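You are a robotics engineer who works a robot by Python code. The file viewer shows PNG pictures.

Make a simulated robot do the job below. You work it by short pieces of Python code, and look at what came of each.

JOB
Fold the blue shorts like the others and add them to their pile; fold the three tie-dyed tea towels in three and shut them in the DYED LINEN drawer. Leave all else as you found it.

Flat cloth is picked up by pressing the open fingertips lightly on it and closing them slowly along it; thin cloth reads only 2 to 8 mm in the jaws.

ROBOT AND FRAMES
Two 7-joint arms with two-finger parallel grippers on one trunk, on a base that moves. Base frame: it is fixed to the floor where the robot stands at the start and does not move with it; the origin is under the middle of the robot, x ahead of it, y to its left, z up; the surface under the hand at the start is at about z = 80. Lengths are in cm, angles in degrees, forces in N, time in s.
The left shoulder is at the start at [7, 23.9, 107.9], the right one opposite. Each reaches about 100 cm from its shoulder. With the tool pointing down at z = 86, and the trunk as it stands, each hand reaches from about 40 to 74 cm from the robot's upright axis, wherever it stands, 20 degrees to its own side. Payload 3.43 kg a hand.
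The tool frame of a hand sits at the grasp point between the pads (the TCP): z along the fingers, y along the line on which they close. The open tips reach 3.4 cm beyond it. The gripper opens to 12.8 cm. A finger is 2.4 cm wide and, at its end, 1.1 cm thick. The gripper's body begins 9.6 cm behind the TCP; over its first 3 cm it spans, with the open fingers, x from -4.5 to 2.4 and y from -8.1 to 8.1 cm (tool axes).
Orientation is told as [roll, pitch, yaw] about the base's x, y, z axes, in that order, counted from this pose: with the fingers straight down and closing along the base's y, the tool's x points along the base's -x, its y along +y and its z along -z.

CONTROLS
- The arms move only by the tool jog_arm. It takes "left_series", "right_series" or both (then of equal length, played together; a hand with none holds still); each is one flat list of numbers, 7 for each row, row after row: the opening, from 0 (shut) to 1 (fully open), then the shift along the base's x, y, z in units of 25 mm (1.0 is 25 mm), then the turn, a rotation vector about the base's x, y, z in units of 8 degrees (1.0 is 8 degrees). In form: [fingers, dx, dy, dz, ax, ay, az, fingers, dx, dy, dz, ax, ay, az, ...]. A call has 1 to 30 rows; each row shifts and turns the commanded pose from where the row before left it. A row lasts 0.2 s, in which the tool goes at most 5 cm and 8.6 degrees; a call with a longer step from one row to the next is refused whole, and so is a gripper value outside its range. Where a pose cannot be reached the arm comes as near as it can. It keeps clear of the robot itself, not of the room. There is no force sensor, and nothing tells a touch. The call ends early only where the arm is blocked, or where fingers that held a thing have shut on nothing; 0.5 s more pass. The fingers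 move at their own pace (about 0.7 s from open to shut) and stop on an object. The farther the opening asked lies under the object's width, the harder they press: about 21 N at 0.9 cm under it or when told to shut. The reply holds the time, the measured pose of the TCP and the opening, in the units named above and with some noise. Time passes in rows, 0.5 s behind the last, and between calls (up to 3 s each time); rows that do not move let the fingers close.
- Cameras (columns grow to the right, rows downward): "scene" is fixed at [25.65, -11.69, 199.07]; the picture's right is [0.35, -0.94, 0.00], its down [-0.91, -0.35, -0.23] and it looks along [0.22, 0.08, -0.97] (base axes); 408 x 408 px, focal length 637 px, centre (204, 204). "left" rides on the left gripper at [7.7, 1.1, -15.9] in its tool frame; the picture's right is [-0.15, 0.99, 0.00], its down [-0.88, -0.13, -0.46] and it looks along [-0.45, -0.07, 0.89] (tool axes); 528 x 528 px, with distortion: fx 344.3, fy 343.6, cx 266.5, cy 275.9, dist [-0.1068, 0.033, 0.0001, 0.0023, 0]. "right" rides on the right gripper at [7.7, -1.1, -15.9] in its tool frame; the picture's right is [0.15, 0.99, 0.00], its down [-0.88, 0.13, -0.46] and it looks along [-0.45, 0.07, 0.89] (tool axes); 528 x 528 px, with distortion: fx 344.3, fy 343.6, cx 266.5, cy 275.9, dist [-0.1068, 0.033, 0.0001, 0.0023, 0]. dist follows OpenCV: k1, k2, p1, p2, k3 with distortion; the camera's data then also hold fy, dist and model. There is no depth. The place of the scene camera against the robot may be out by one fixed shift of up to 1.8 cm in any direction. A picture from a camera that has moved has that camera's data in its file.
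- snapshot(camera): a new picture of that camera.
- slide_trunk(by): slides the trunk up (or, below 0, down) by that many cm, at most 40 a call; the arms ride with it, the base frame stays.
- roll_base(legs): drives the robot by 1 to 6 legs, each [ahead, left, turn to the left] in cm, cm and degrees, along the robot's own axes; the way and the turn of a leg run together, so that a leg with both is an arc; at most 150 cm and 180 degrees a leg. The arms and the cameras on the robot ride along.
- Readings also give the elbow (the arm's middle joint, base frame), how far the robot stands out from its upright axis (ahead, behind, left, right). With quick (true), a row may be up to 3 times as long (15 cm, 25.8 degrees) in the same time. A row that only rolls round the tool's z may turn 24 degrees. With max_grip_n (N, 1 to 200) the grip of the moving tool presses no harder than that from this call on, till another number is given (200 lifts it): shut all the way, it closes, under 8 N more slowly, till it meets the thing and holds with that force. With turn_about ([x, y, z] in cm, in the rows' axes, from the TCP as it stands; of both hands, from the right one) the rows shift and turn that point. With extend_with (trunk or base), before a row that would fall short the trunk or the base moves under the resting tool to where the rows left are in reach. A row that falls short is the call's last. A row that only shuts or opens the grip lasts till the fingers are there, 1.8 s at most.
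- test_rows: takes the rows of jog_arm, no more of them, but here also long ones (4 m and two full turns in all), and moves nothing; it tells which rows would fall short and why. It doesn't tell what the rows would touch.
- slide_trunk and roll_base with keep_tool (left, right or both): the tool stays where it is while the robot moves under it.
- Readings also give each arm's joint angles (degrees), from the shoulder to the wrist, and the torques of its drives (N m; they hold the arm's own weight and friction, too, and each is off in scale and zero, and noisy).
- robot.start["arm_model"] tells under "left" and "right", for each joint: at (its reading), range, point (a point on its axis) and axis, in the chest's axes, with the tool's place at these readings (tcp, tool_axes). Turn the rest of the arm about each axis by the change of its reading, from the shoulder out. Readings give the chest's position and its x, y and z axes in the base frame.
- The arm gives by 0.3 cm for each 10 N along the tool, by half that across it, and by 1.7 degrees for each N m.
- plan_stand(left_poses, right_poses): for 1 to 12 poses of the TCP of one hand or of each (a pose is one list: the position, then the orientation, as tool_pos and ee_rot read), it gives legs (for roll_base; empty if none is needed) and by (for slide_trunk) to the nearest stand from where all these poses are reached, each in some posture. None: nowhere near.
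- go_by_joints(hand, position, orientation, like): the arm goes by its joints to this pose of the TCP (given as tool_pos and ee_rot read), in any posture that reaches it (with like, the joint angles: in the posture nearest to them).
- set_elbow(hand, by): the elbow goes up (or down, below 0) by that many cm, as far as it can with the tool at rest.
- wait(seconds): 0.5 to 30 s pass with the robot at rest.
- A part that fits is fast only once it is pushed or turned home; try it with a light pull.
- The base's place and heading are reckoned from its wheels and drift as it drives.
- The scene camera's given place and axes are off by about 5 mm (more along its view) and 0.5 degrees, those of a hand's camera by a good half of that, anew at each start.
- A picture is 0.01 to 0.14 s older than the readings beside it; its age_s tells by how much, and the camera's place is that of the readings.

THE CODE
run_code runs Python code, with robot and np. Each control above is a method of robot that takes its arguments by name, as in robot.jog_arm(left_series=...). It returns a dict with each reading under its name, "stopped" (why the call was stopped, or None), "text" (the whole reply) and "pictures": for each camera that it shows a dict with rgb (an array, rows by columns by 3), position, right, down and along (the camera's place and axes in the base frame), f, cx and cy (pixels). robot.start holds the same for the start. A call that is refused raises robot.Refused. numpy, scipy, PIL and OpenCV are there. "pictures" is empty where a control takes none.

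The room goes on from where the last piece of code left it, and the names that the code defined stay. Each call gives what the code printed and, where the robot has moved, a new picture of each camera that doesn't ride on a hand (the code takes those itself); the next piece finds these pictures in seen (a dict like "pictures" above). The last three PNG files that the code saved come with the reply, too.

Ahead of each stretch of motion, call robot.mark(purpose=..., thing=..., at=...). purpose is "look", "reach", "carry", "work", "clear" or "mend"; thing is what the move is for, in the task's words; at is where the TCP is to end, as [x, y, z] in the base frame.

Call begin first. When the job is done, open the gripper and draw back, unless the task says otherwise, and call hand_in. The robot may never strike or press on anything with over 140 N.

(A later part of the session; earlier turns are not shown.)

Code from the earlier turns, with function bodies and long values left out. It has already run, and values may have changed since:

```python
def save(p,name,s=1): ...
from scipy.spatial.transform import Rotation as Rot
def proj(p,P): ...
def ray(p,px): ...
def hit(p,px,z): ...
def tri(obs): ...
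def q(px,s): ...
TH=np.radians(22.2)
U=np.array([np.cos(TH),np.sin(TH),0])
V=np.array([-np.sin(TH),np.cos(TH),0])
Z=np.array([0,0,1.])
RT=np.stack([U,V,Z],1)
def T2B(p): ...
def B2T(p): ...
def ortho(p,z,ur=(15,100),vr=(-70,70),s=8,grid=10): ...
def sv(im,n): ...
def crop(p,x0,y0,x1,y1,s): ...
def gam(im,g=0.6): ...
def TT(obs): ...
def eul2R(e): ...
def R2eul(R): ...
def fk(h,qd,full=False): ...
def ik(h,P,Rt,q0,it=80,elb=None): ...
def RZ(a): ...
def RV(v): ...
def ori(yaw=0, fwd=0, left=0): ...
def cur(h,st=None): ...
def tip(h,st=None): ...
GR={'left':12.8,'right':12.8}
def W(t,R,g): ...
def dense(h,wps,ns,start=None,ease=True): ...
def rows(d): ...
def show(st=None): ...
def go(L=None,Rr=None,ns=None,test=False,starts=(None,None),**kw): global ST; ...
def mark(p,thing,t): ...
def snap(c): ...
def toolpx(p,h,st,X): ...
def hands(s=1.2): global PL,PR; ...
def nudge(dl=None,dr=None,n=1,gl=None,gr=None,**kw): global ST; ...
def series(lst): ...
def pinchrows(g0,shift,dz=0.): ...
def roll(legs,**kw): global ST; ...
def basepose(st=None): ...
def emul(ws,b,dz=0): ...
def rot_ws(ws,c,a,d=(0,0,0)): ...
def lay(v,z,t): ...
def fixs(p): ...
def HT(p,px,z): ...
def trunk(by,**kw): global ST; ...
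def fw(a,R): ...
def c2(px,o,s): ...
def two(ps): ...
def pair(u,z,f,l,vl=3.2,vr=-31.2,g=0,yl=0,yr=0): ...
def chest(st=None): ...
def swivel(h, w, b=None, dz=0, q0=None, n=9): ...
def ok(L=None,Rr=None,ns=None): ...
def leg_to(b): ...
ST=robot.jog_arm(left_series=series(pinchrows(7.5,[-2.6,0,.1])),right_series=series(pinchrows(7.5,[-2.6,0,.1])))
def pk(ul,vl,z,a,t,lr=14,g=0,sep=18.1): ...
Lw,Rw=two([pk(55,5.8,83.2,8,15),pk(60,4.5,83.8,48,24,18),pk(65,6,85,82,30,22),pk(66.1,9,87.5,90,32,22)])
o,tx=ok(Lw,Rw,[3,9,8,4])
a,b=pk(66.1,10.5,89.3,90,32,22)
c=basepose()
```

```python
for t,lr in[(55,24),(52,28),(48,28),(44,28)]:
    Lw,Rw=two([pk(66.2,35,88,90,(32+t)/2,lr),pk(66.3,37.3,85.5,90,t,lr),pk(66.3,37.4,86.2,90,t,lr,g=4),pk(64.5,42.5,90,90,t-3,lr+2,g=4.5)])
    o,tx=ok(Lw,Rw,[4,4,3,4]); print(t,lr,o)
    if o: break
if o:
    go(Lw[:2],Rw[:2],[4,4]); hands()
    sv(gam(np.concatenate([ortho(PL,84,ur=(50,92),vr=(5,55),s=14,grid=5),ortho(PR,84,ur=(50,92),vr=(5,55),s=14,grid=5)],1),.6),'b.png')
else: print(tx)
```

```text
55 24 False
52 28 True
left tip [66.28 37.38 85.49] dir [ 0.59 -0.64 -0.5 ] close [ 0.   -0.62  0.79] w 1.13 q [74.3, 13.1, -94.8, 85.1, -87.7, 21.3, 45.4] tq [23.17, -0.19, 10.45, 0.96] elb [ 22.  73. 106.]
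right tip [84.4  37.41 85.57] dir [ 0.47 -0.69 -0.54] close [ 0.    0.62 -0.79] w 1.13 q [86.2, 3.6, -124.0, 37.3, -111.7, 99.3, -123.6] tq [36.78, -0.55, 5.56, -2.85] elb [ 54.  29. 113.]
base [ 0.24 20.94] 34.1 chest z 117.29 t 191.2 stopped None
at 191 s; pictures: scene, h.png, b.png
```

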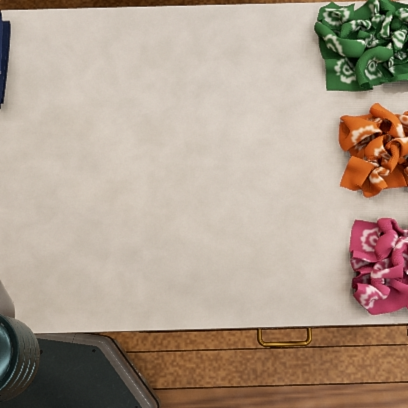

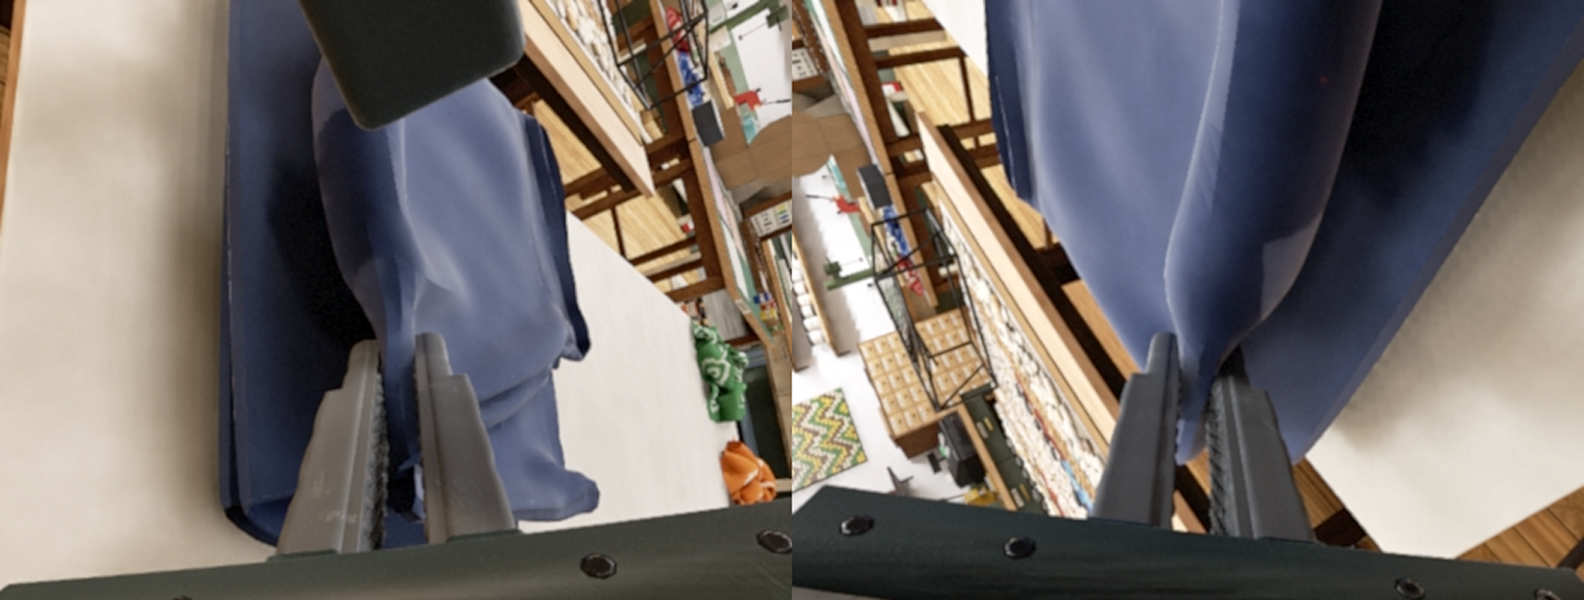

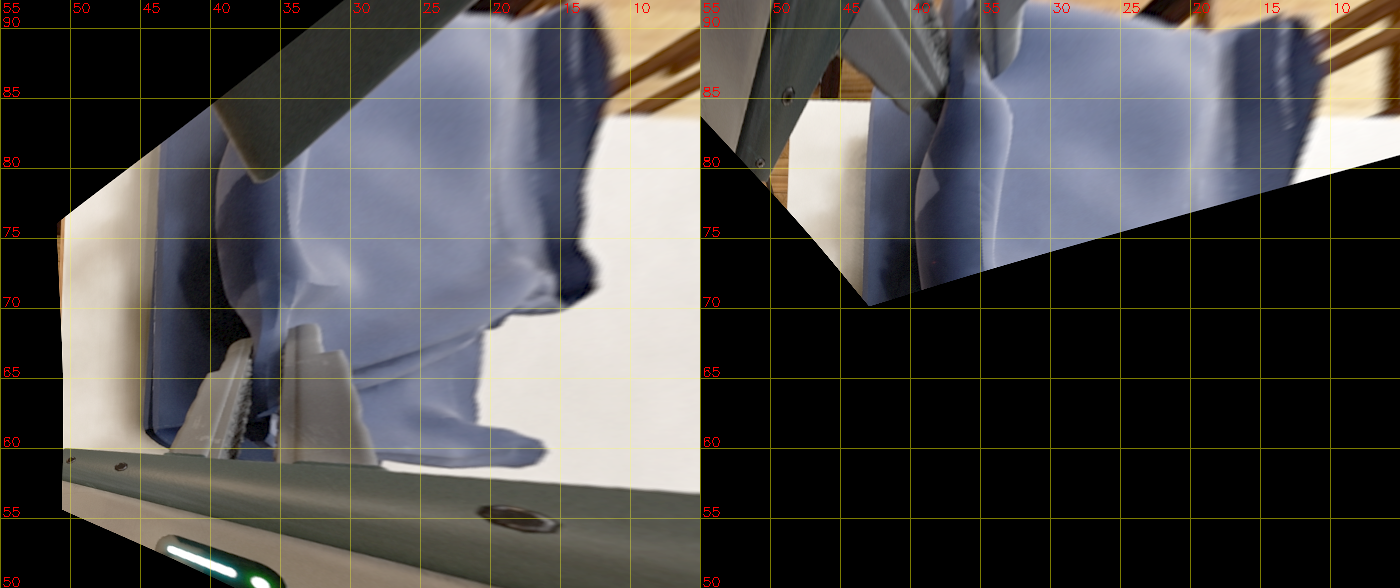

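```python
mark('clear','blue shorts',[66,28,103])
L3=Lw[2:]+[W([56,47,98],ori(140,22,-25),6),W([48,50,103],ori(75,8,-8),8)]
R3=Rw[2:]+[W([78,38,98],ori(0,25,-20),6),W([68,27,103],ori(10,8,0),12)]
o,tx=ok(L3,R3,[3,4,6,9]); print(tx)
if o: go(L3,R3,[3,4,6,9])
hands()
sv(gam(ortho(PR,85,ur=(50,92),vr=(5,55),s=22,grid=5),.6),'b.png')
```

```text
left_series 22 max step 2.37 10.25
right_series 22 max step 2.16 5.1
every row is in reach

left_series 22 max step 2.37 10.25
Traceback (most recent call last):
  File "code69", line 6, in <module>
    if o: go(L3,R3,[3,4,6,9])
          ~~^^^^^^^^^^^^^^^^^
  File "code8", line 55, in go
    ST=robot.jog_arm(**{k:[float(x) for x in v[i:i+30].ravel()] for k,v in a.items()},**kw)
Refused: row 8 steps farther than a row can; nothing moved
at 191 s; pictures: scene
```

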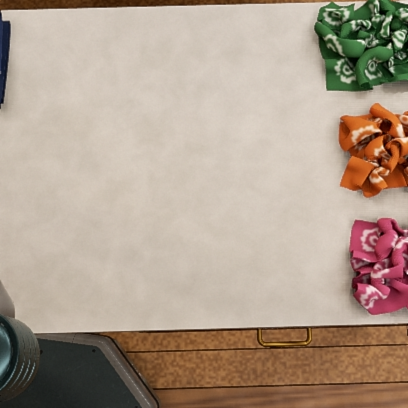

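```python
def fit(L,Rr,ns,mp=4.6,mr=8.2):
    ns=list(ns)
    for it in range(200):
        bad=set()
        for h,w in(('left',L),('right',Rr)):
            if w is None: continue
            v=rows(dense(h,w,ns)); seg=np.repeat(np.arange(len(ns)),ns)
            bad|=set(seg[(np.linalg.norm(v[:,1:4],axis=1)*2.5>mp)|(np.linalg.norm(v[:,4:],axis=1)*8>mr)])
        if not bad: break
        for i in bad: ns[i]+=1
    return ns
def run(L,Rr,ns,force=False,**kw):
    ns=fit(L,Rr,ns); o,tx=ok(L,Rr,ns)
    if not o: print(tx)
    if o or force: go(L,Rr,ns,**kw)
    return o
run(L3,R3,[3,4,6,9]); hands()
sv(gam(ortho(PR,85,ur=(50,92),vr=(5,55),s=22,grid=5),.6),'b.png')
```

```text
left tip [ 47.99  50.03 103.02] dir [ 0.14 -0.14 -0.98] close [-0.95  0.25 -0.17] w 8.05 q [105.3, 19.8, -90.7, 101.9, -75.5, 79.9, -57.3] tq [21.72, 0.04, 10.23, -3.4] elb [ 19.  77. 128.]
right tip [ 67.92  26.87 102.94] dir [ 0.14 -0.   -0.99] close [-0.17  0.98 -0.02] w 12.02 q [109.0, 53.1, -96.0, 107.4, -84.6, 95.0, -102.4] tq [23.23, -6.72, 11.91, -1.67] elb [ 60.  -7. 126.]
base [ 0.24 20.94] 34.1 chest z 117.16 t 196.5 stopped None
at 197 s; pictures: scene, h.png, b.png
```

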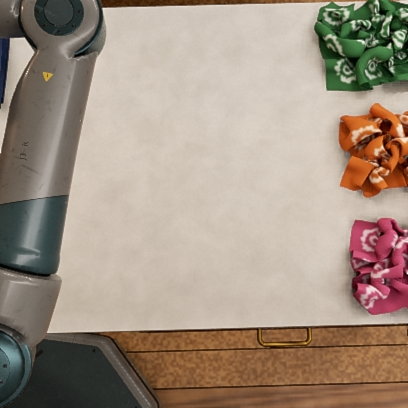

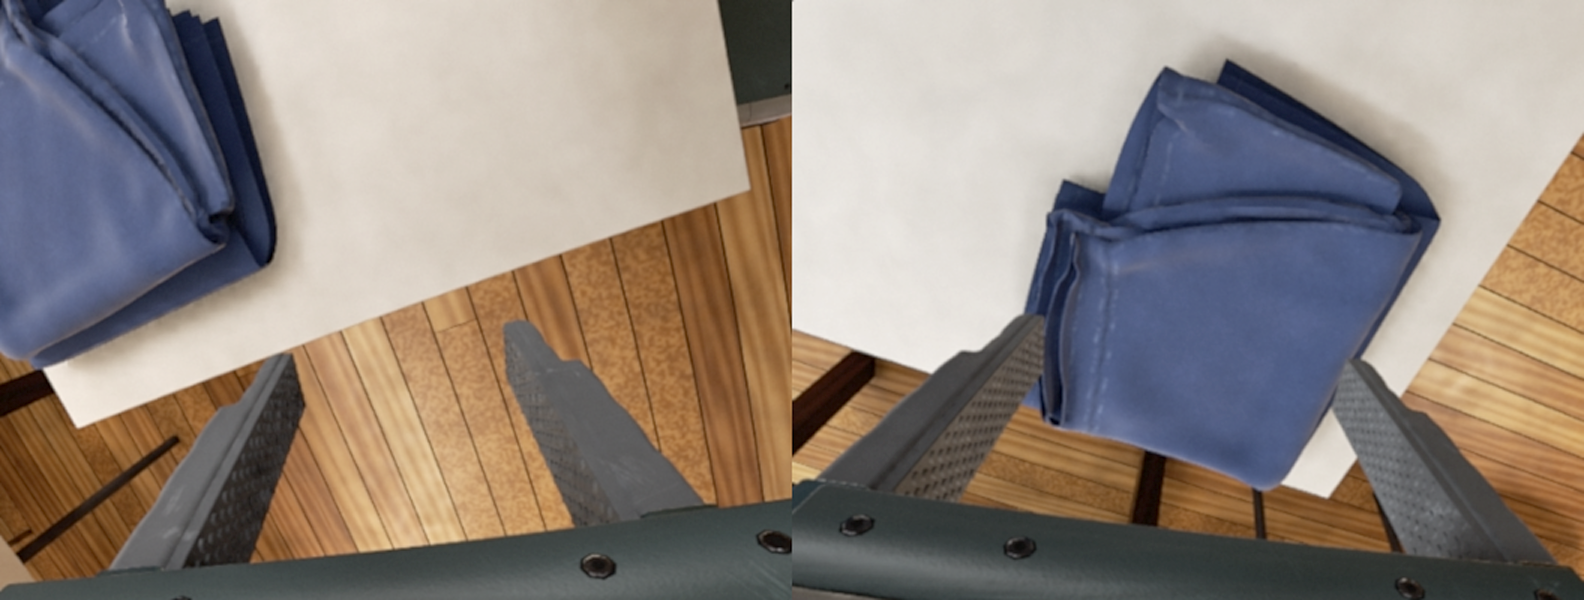

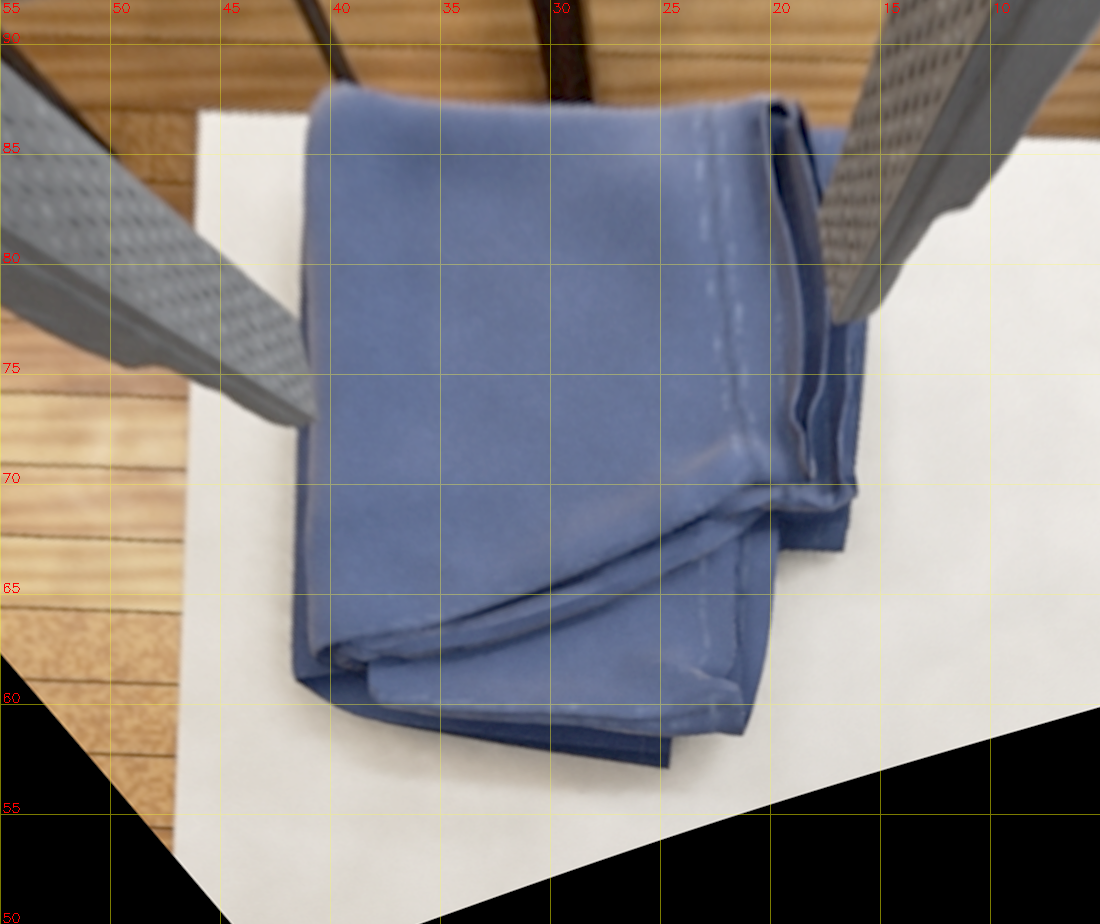

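```python
sv(gam(crop(PL,0,0,220,270,4),.5),'a.png'); sv(gam(crop(PR,150,30,450,340,3.5),.5),'b.png')
print('pile ridge corner',TT([(PL,q((268,265),1.5)),(PR,q((1439-792,218),1.5))]))
print('my ridge near corner',TT([(PL,q((226,243),1.5)),(PR,q((1421-792,232),1.5))]))
print('my ridge far corner',TT([(PL,q((20,356),1.5)),(PR,q((1280-792,484),1.5))]))
print('pile hem',TT([(PL,q((218,17),1.5)),(PR,q((1227-792,60),1.5))]))
print('table corner',TT([(PL,q((77,428),1.5)),(PR,q((1328-792,498),1.5))]))
print('front-left corner',HT(PL,q((749,189),1.5),80.05))
```

```text
pile ridge corner (array([61.19, 42.81, 81.91]), array([0.12, 0.12]))
my ridge near corner (array([62.  , 40.35, 85.57]), array([0.26, 0.26]))
my ridge far corner (array([85.68, 40.33, 86.42]), array([0.03, 0.03]))
pile hem (array([56.88, 24.61, 80.63]), array([0.18, 0.18]))
table corner (array([90.61, 48.75, 80.68]), array([0.18, 0.18]))
front-left corner [25.4 51.3 80. ]
at 197 s; pictures: a.png, b.png
```

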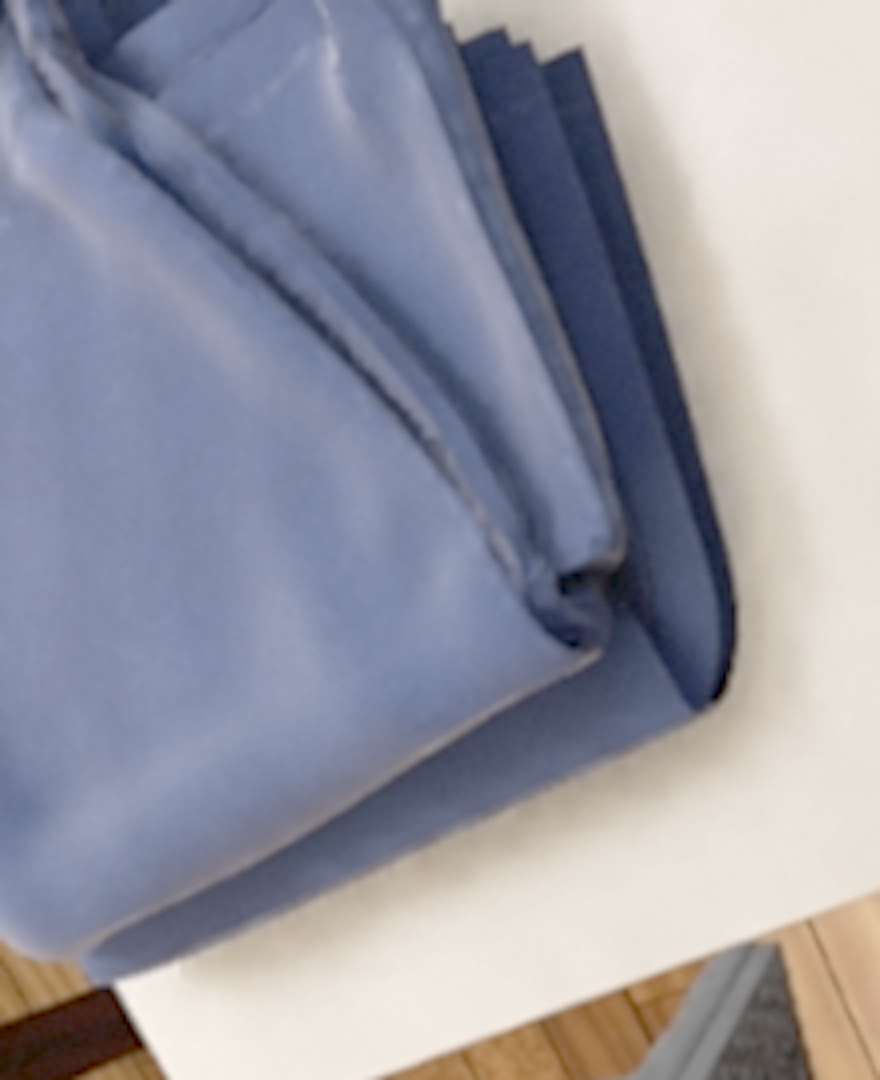

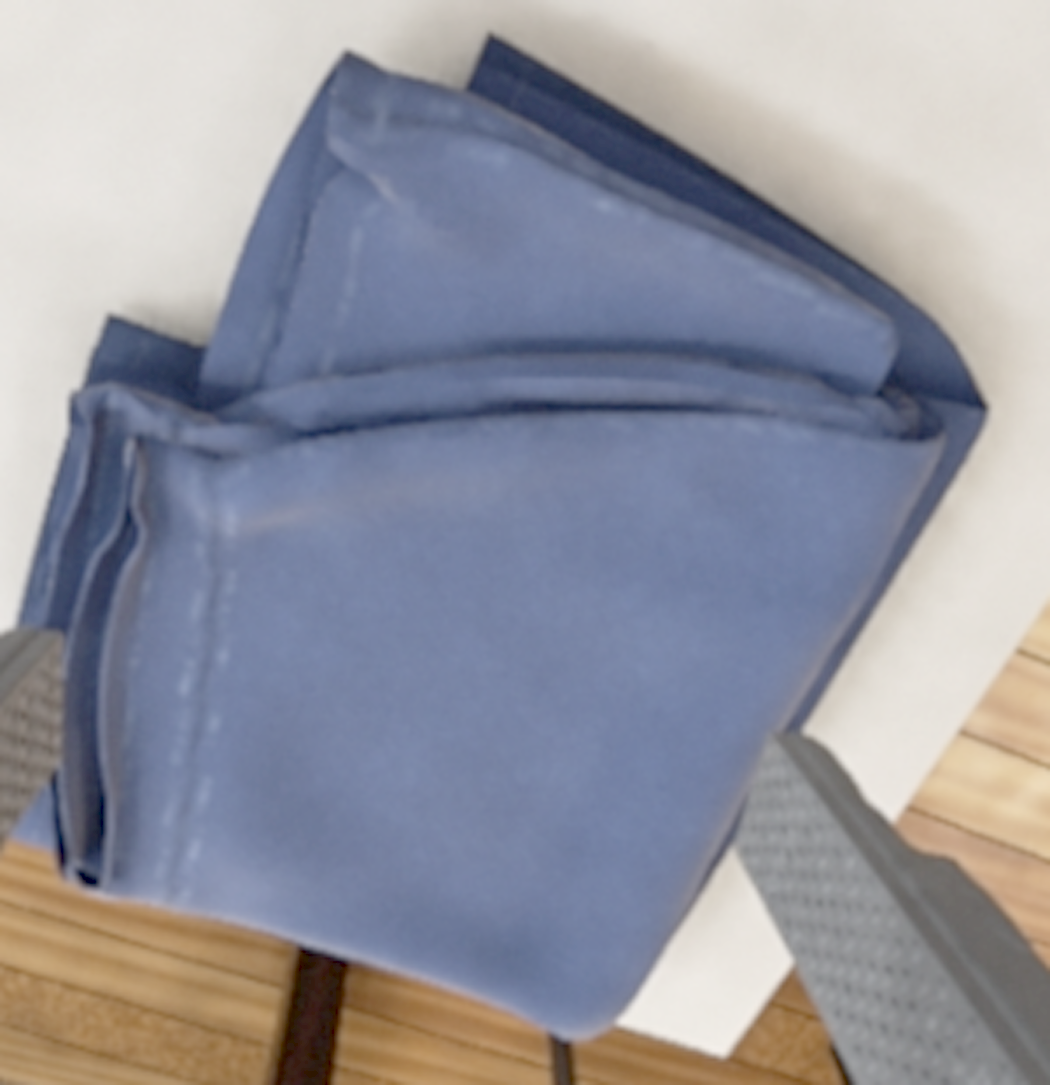

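```python
mark('reach','tie-dyed tea towels',[58,-62,103])
roll([leg_to((-0.8,-28,-1.8))]); hands(1.3)
PS=snap('scene')
sv(ortho(PR,82,ur=(20,95),vr=(-90,-30),s=14,grid=5),'b.png')
```

```text
left tip [ 54.65 -33.19 103.07] dir [ 0.02 -0.2  -0.98] close [-0.62  0.76 -0.17] w 8.05 q [105.3, 19.7, -90.7, 101.8, -75.5, 79.9, -57.1] tq [21.61, 2.14, 10.47, -3.49] elb [ 47.   5. 128.]
right tip [ 57.15 -63.64 102.97] dir [ 0.11 -0.08 -0.99] close [ 0.44  0.9  -0.02] w 12.02 q [109.0, 53.2, -96.0, 107.3, -84.5, 95.2, -102.4] tq [24.16, -7.89, 10.44, -1.86] elb [ 31. -86. 126.]
base [ -1.27 -28.13] -1.9 chest z 117.16 t 199.9 stopped None
at 200 s; pictures: scene, h.png, b.png
```

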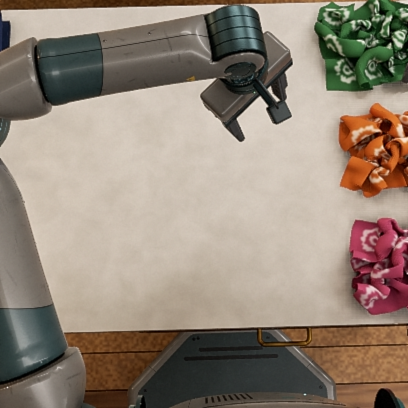

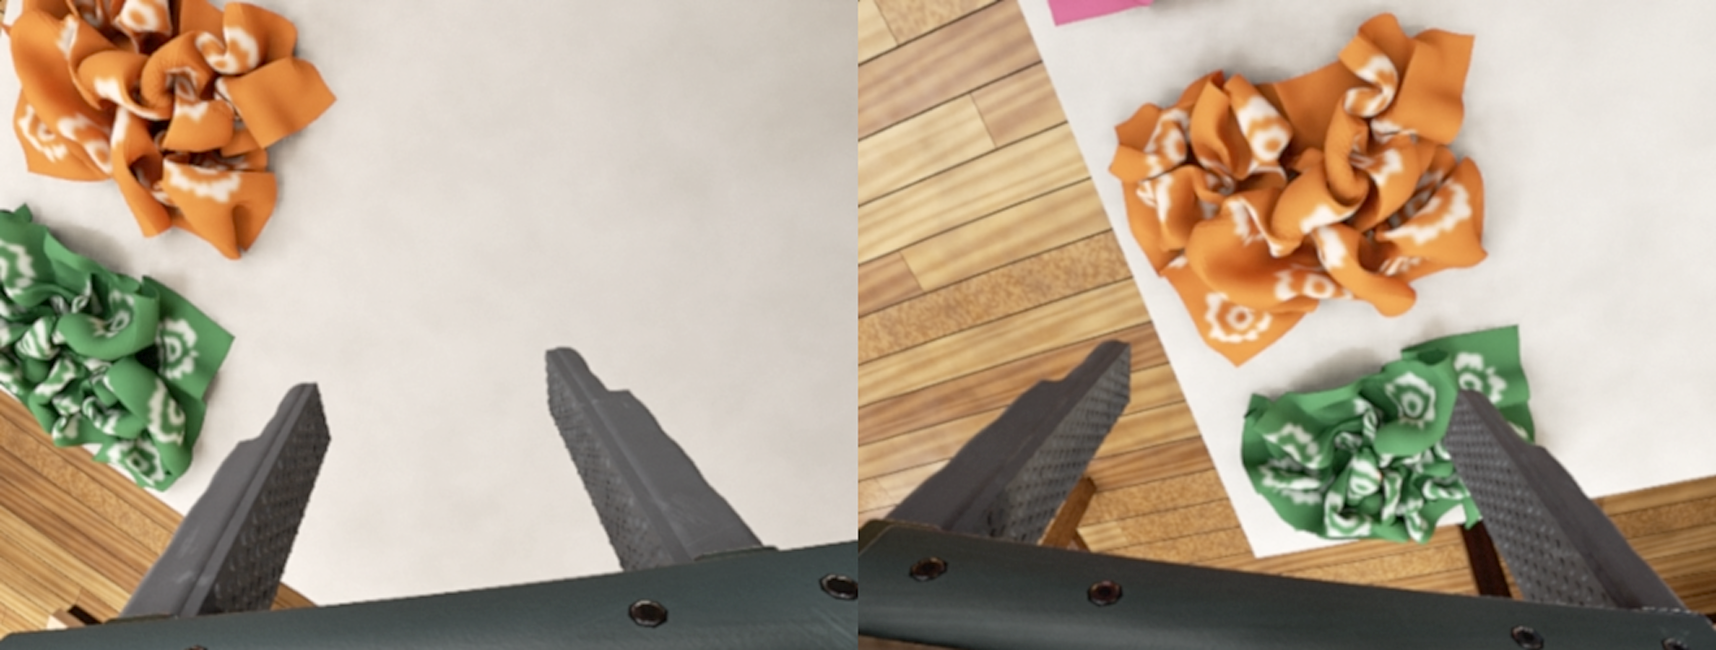

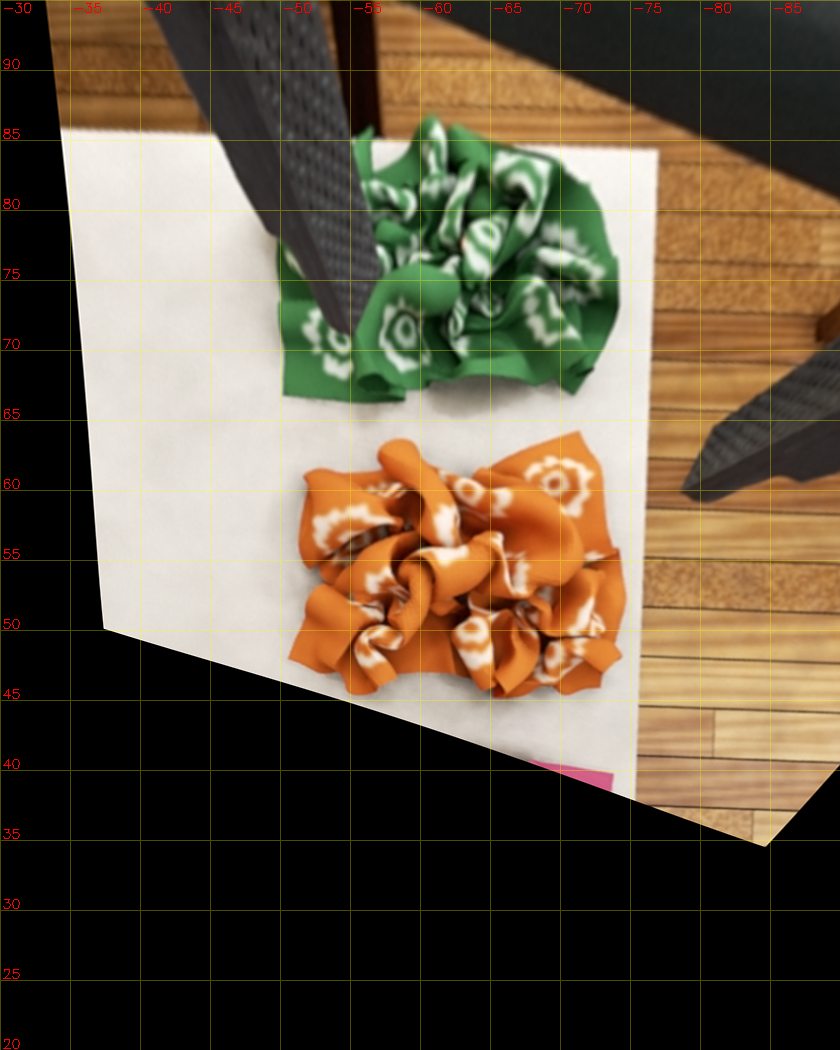

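```python
from scipy.optimize import least_squares
def setframe(deg):
    global TH,U,V,RT
    TH=np.radians(deg); U=np.array([np.cos(TH),np.sin(TH),0]); V=np.array([-np.sin(TH),np.cos(TH),0]); RT=np.stack([U,V,Z],1)
def basepose(st=None):
    b=(st or ST)['robot x, y, heading']; p=B2T([b[0],b[1],0]); return np.array([p[0],p[1],b[2]-np.degrees(TH)])
s=1.625
e=[hit(PR,q(px,s),80.05) for px in[(1020-858,0),(1256-858,556),(1715-858,476)]]
print('right edge dir',np.degrees(np.arctan2(*(e[1]-e[0])[1::-1])),'far edge dir',np.degrees(np.arctan2(*(e[2]-e[1])[1::-1]))-90)
sv(gam(crop(PS,300,0,408,330,3.6),.8),'a.png')
sv(gam(crop(PL,0,0,230,320,4),.8),'b.png')
sv(gam(crop(PR,140,0,440,350,3.6),.8),'c.png')
```

```text
right edge dir 20.09825664693435 far edge dir 19.637830250048538
at 200 s; pictures: a.png, b.png, c.png
```

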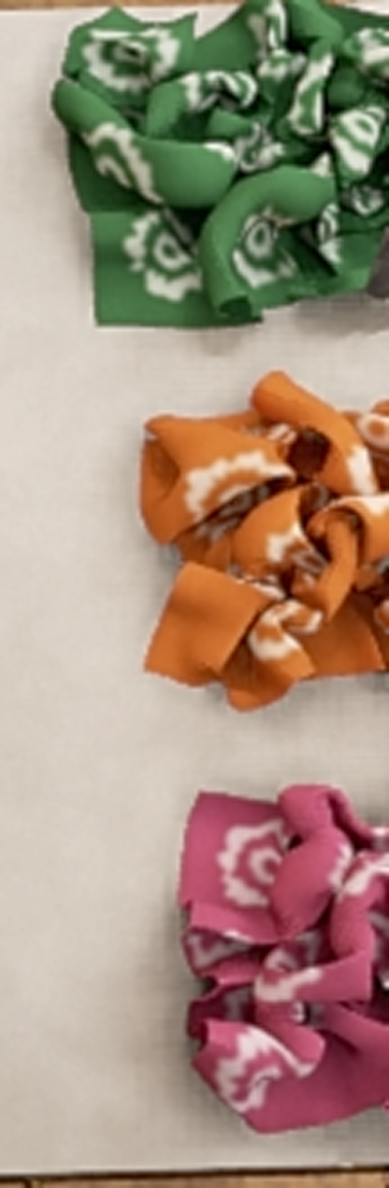

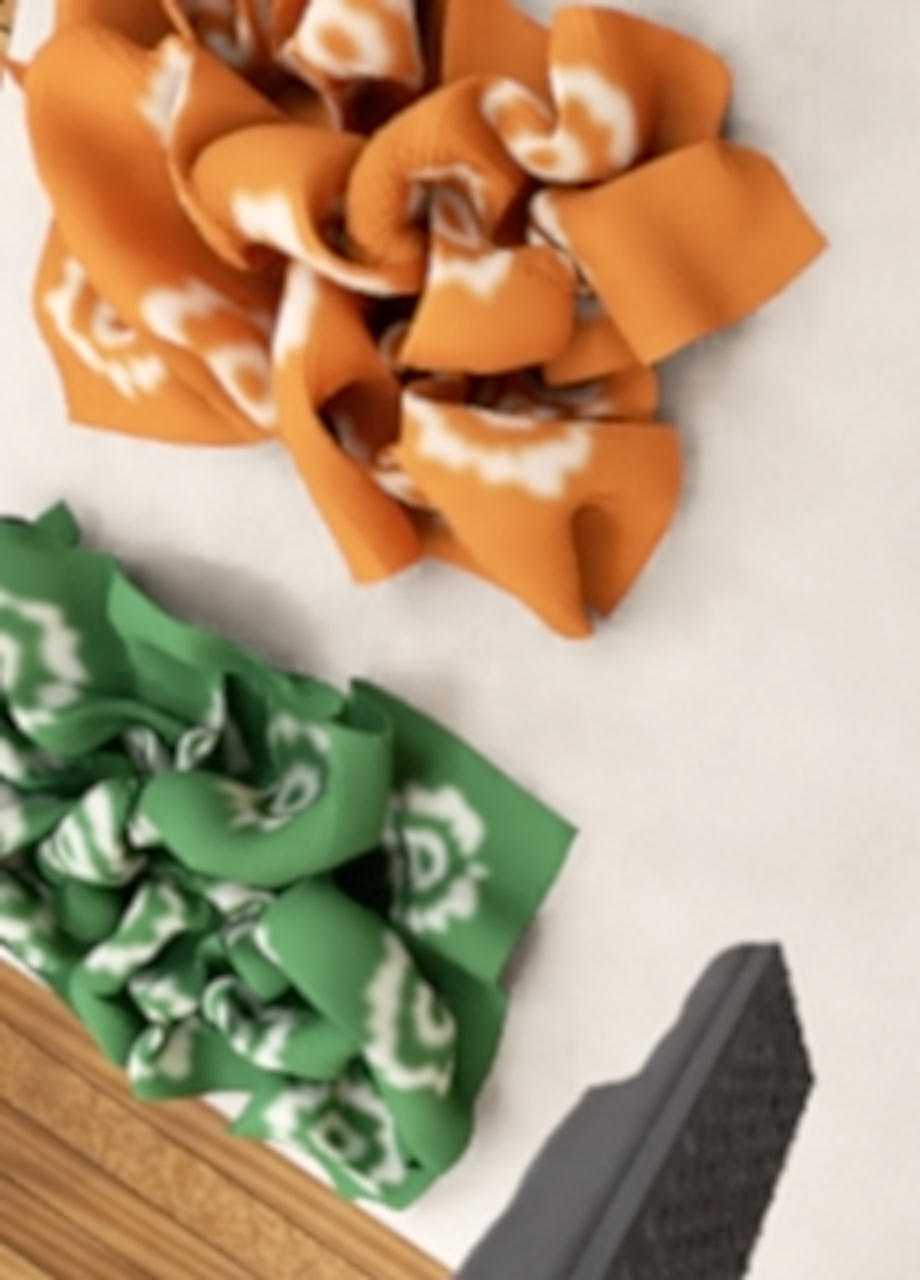

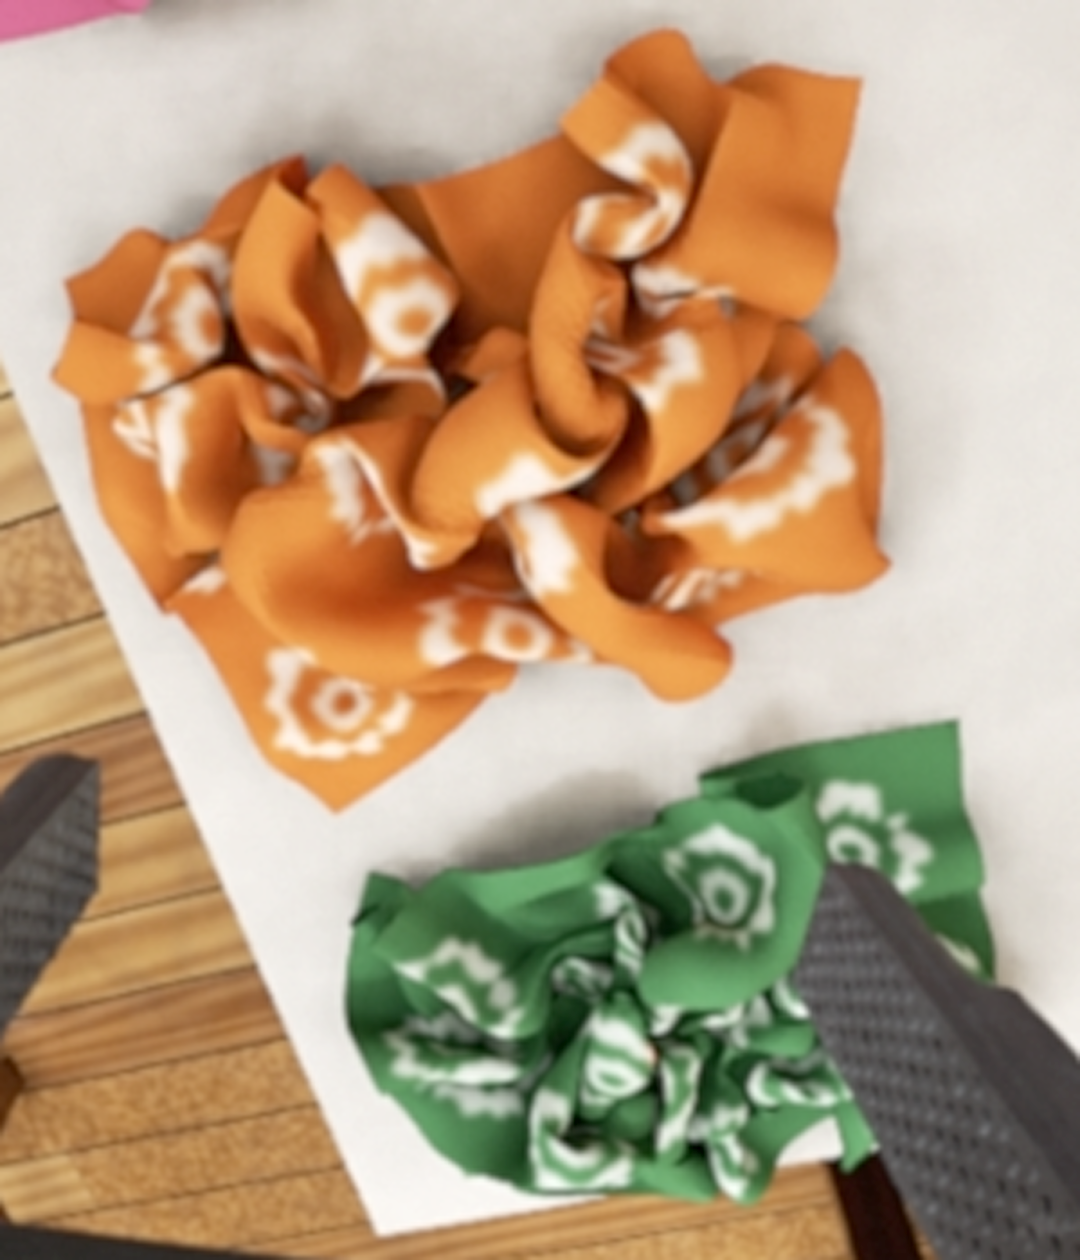

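```python
setframe(19.9)
def cl(px): return (PL,c2(px,(0,0),4))
def cr(px): return (PR,c2(px,(140,0),3.6))
def cs(px): return c2(px,(300,0),3.6)
Xo,e1=tri([cl((828,243)),cr((862,78))]); Xg,e2=tri([cl((578,829)),cr((958,719))]); Xo2,e3=tri([cl((648,364)),cr((815,318))])
print(B2T(Xo),e1,B2T(Xg),e2,B2T(Xo2),e3)
print('far-left fold tip',TT([cl((588,636)),cr((890,564))]),'far-right corner',TT([cl((69,420)),cr((336,812))]))
far=np.mean([B2T(hit(PR,q((1256-858,556),s),80.05))[0],B2T(hit(PR,q((1715-858,476),s),80.05))[0]]); print('far edge',far,'right end',B2T(e[0])[1],B2T(e[1])[1])
def edge_y(im,x,y0,y1):
    g=im[y0:y1,x-2:x+3,2].astype(float).mean(1); d=np.abs(np.diff(g)); k=d.argmax(); w=d[max(k-1,0):k+2]; return y0+(np.arange(max(k-1,0),max(k-1,0)+len(w))*w).sum()/w.sum()+.5
s0=robot.start['pictures']['scene']; sc=seen['scene']
farpx=[(x,edge_y(im['rgb'],x,0,18)) for x,im in[(140,s0),(200,s0),(280,s0),(300,s0)]]+[(25,edge_y(PS['rgb'],25,0,18))]
nearpx=[(x,edge_y(s0['rgb'],x,322,340)) for x in(10,40,230,330,390)]
print(farpx,nearpx)
def scam(x,p=None):
    p=dict(p or s0); Rm=Rot.from_rotvec(np.radians(x[3:6])).as_matrix()
    for k in('right','down','along'): p[k]=Rm@s0[k]
    p['position']=s0['position']+x[:3]; return p
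def res(x):
    p=scam(x); r_=[]
    for X,px in[(Xo,cs((145,667))),(Xg,cs((97,324)))]: r_+=list((hit(p,px,X[2])-X)[:2])
    r_+=[B2T(hit(p,px,80.05))[0]-far for px in farpx]+[B2T(hit(p,px,80.05))[0]-(far-65.3) for px in nearpx]
    return r_+[x[2]*.15,x[3]*.4,x[4]*.4]
so=least_squares(res,np.zeros(6)); SX=so.x; print(np.round(SX,2),np.round(so.fun,2))
def fixs(p): return scam(SX,p)
print(basepose())
sv(ortho(fixs(PS),81,ur=(18,92),vr=(-62,22),s=12,grid=10),'a.png')
```

```text
[ 49.87838347 -48.20480978  80.42904094] [0.09111057701202409, 0.091110577012033] [ 69.50158488 -47.05936984  80.58836518] [0.05402578171267526, 0.05402578171266304] [ 55.30232309 -50.6027484   82.31451607] [0.14138167167302892, 0.14138167167302867]
far-left fold tip (array([ 63.24, -49.08,  81.6 ]), array([0.04, 0.04])) far-right corner (array([ 67.38, -68.85,  81.19]), array([0.02, 0.02]))
far edge 89.09746428495396 right end -74.38049985986753 -74.2125221575679
[(140, np.float64(6.224752475247525)), (200, np.float64(4.4342891278375145)), (280, np.float64(2.4424083769633507)), (300, np.float64(2.2249999999999996)), (25, np.float64(9.268025078369906))] [(10, np.float64(333.72147651006713)), (40, np.float64(332.77370948379354)), (230, np.float64(327.82893289328933)), (330, np.float64(324.8771084337349)), (390, np.float64(323.5011547344111))]
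[-0.16 -2.08 -1.01  0.04  0.16 -2.43] [ 0.09  0.01 -0.05  0.   -0.01  0.05  0.04 -0.02 -0.03  0.    0.02 -0.04
 -0.01 -0.06 -0.15  0.02  0.06]
[ -0.14454667 -28.16243076   0.4       ]
at 200 s; pictures: a.png
```

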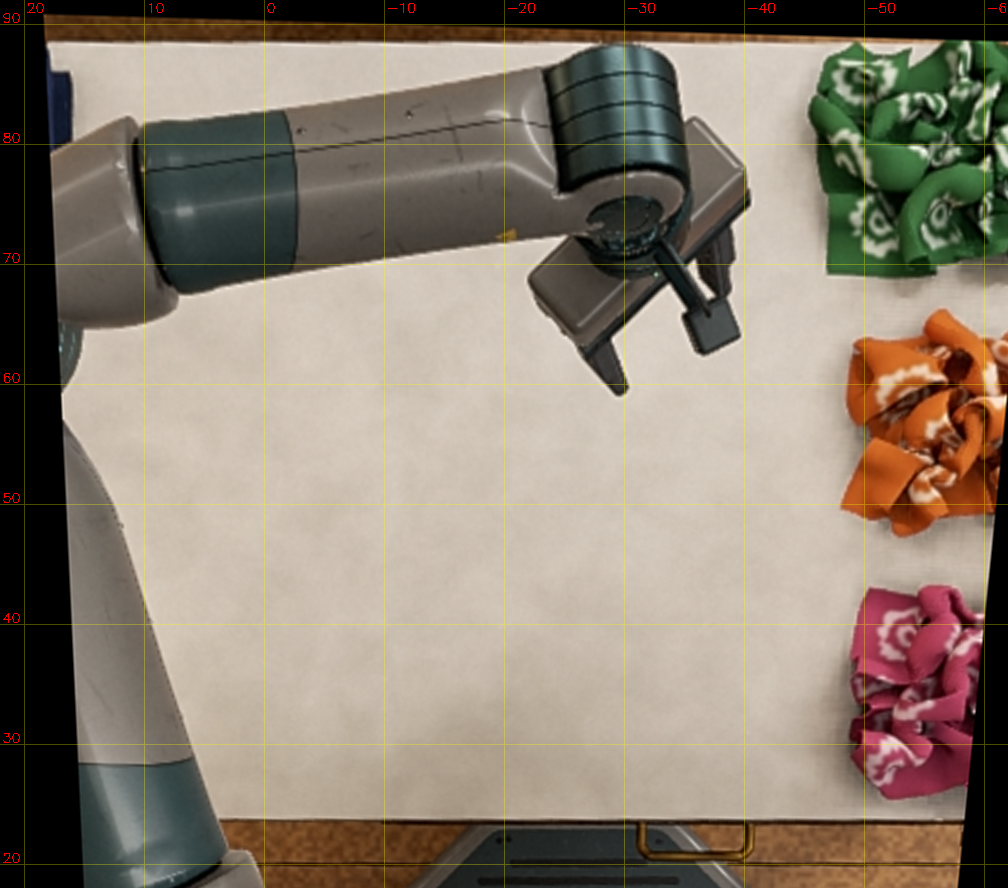

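```python
mark('reach','orange tie-dyed tea towel',[50.9,-50.1,85.5])
oA=ori(156,0,-1)
run([W([51,-44,95],ori(110,0,-5),5),W([50.9,-50.1,85.5],oA,4.2)],[W([62,-63,102],ori(-15,10,0),8),W([65,-64,100],ori(-10,12,5),6)],[7,6]); hands()
sv(np.concatenate([ortho(PL,80.5,ur=(42,62),vr=(-60,-40),s=30,grid=2),ortho(PR,81.3,ur=(53,73),vr=(-60,-40),s=30,grid=2)],1),'a.png')
```

```text
left tip [ 50.88 -49.95  85.45] dir [ 0.   -0.02 -1.  ] close [-0.41 -0.91  0.01] w 4.16 q [100.4, -13.9, -109.8, 80.8, -75.9, 69.0, 65.8] tq [20.9, 3.37, 9.58, -3.58] elb [ 47. -17. 124.]
right tip [ 65.03 -63.92  99.98] dir [ 0.21  0.09 -0.97] close [0.16 0.98 0.12] w 6.05 q [102.8, 57.7, -93.3, 100.3, -86.8, 84.0, -126.8] tq [24.29, -5.67, 11.96, -0.6] elb [ 32. -86. 123.]
base [ -0.14 -28.16] -1.9 chest z 117.1 t 204.1 stopped None
at 204 s; pictures: scene, h.png, a.png
```

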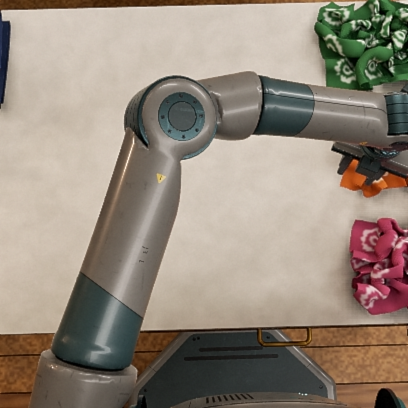

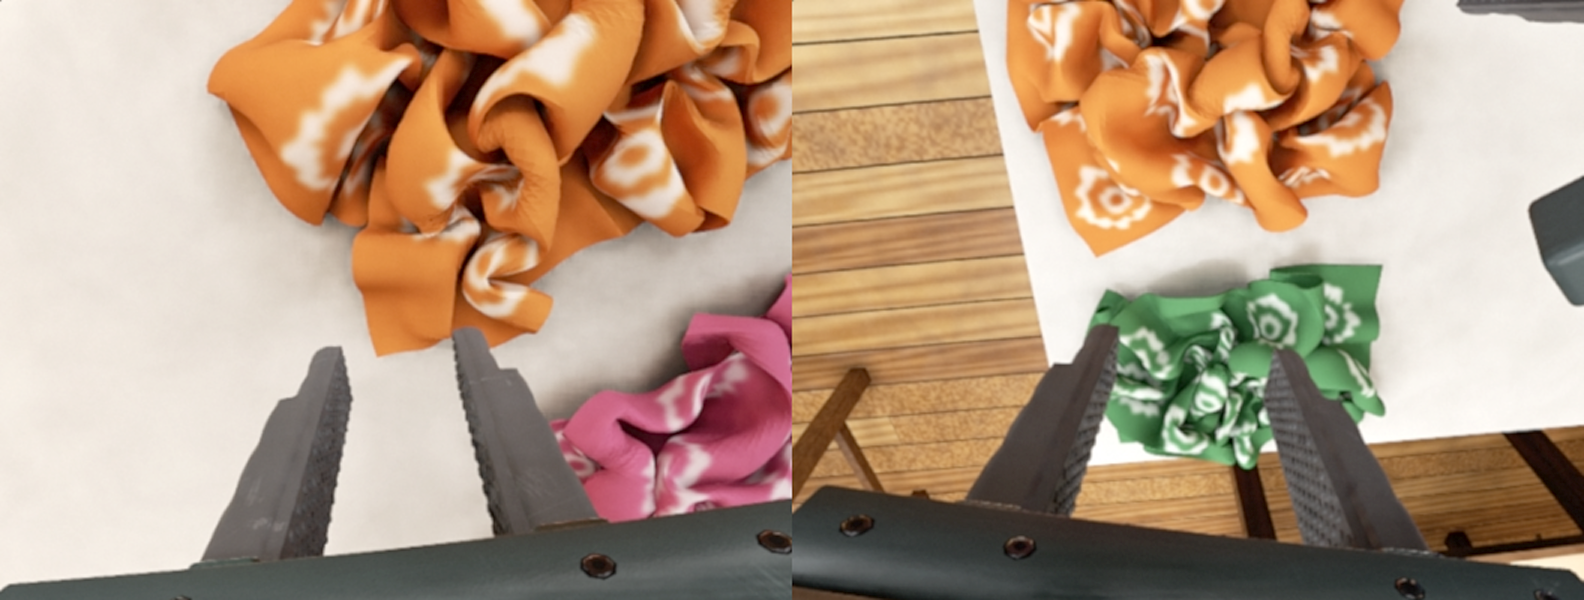

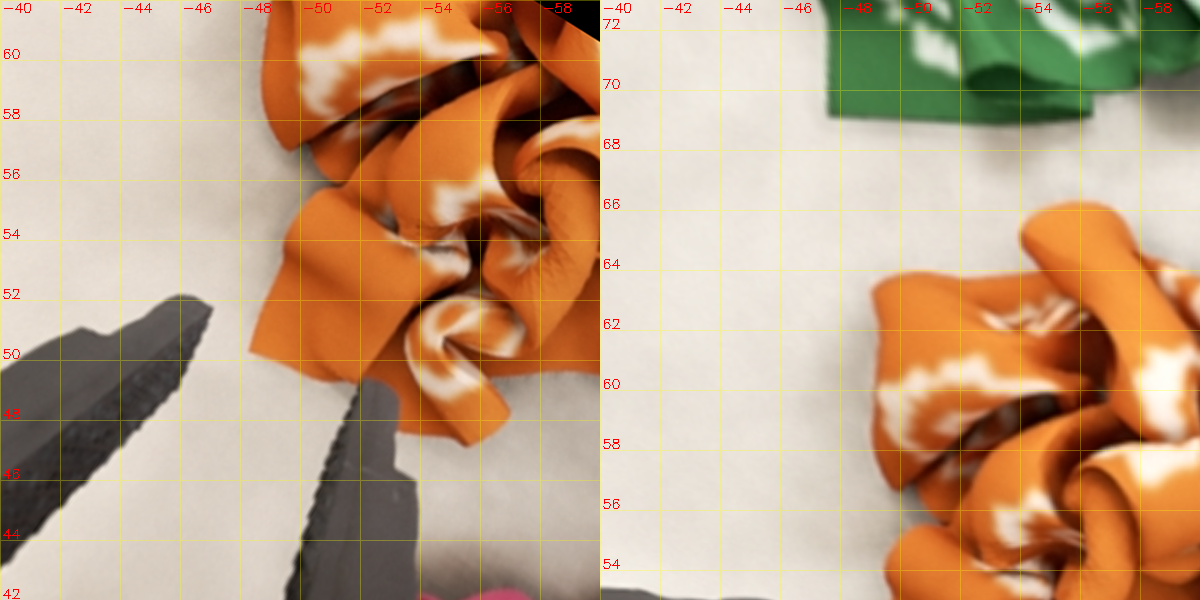

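```python
oA=ori(160,0,0)
go([W([51.4,-49.7,81.3],oA,3.6),W([51.4,-49.7,79.9],oA,3.6)],None,[3,2])
mark('work','orange tie-dyed tea towel',[52,-27,89])
ST=robot.jog_arm(left_series=series(pinchrows(3.6,[-.15,-.45,0]))); GR.update(left=0); show(); hands()
```

```text
left tip [ 51.45 -49.74  80.18] dir [-0.  0. -1.] close [-0.34 -0.94 -0.  ] w 3.55 q [96.3, -15.8, -114.3, 77.1, -77.4, 66.3, 68.6] tq [17.68, 2.47, 6.65, -2.86] elb [ 47. -19. 120.]
right tip [ 65.03 -63.82 100.04] dir [ 0.21  0.09 -0.97] close [0.16 0.98 0.12] w 6.05 q [102.7, 57.6, -93.3, 100.3, -86.8, 83.9, -126.8] tq [24.14, -5.09, 11.36, -1.09] elb [ 32. -87. 123.]
base [ -0.14 -28.16] -1.9 chest z 117.18 t 205.5 stopped None
left tip [ 51.33 -50.11  80.18] dir [ 0.  0. -1.] close [-0.34 -0.94 -0.  ] w 0.49 q [96.3, -16.2, -114.2, 76.8, -77.5, 66.3, 69.1] tq [17.35, 0.29, 7.51, -2.5] elb [ 47. -19. 120.]
right tip [ 65.05 -63.83 100.03] dir [ 0.21  0.09 -0.97] close [0.16 0.98 0.12] w 6.05 q [102.7, 57.6, -93.3, 100.3, -86.8, 83.9, -126.9] tq [23.28, -5.23, 10.36, -0.87] elb [ 32. -87. 123.]
base [ -0.14 -28.16] -1.8 chest z 117.16 t 213.0 stopped None
at 213 s; pictures: scene, h.png
```

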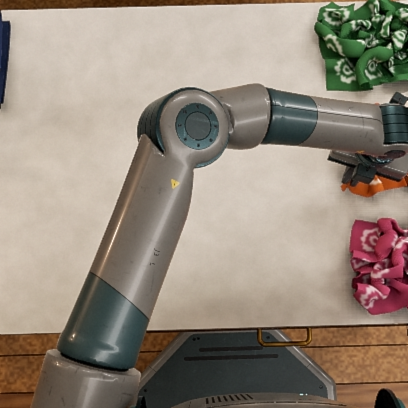

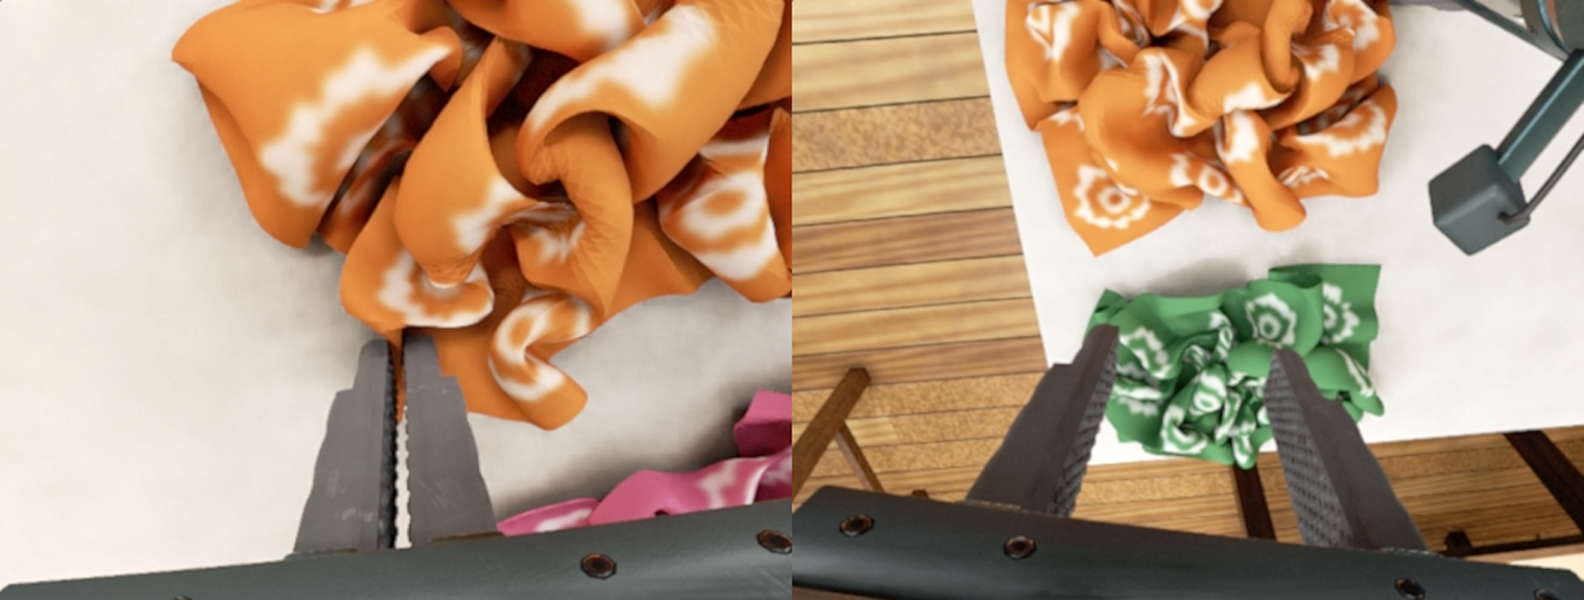

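```python
run([W([51,-47,84],ori(155,0,-3),0),W([52,-26,90],ori(115,0,-20),0)],[W([63,-62,99],ori(-10,12,5),6),W([60,-58,97],ori(-5,8,10),5)],[3,8]); hands()
PS=snap('scene'); sv(crop(PS,190,60,408,260,5),'a.png')
```

```text
left tip [ 51.95 -26.08  89.76] dir [-0.   -0.34 -0.94] close [-0.91 -0.4   0.15] w 0.23 q [102.5, 30.5, -109.0, 116.2, -82.7, 54.2, 16.5] tq [19.83, -0.56, 9.66, -2.16] elb [ 44.  15. 124.]
right tip [ 60.05 -57.96  97.  ] dir [ 0.14  0.17 -0.97] close [0.07 0.98 0.18] w 4.95 q [100.5, 58.2, -93.9, 109.2, -83.5, 80.0, -123.6] tq [22.96, -4.25, 11.26, -0.97] elb [ 32. -87. 122.]
base [ -0.15 -28.16] -1.8 chest z 117.07 t 216.3 stopped None
at 216 s; pictures: scene, h.png, a.png
```

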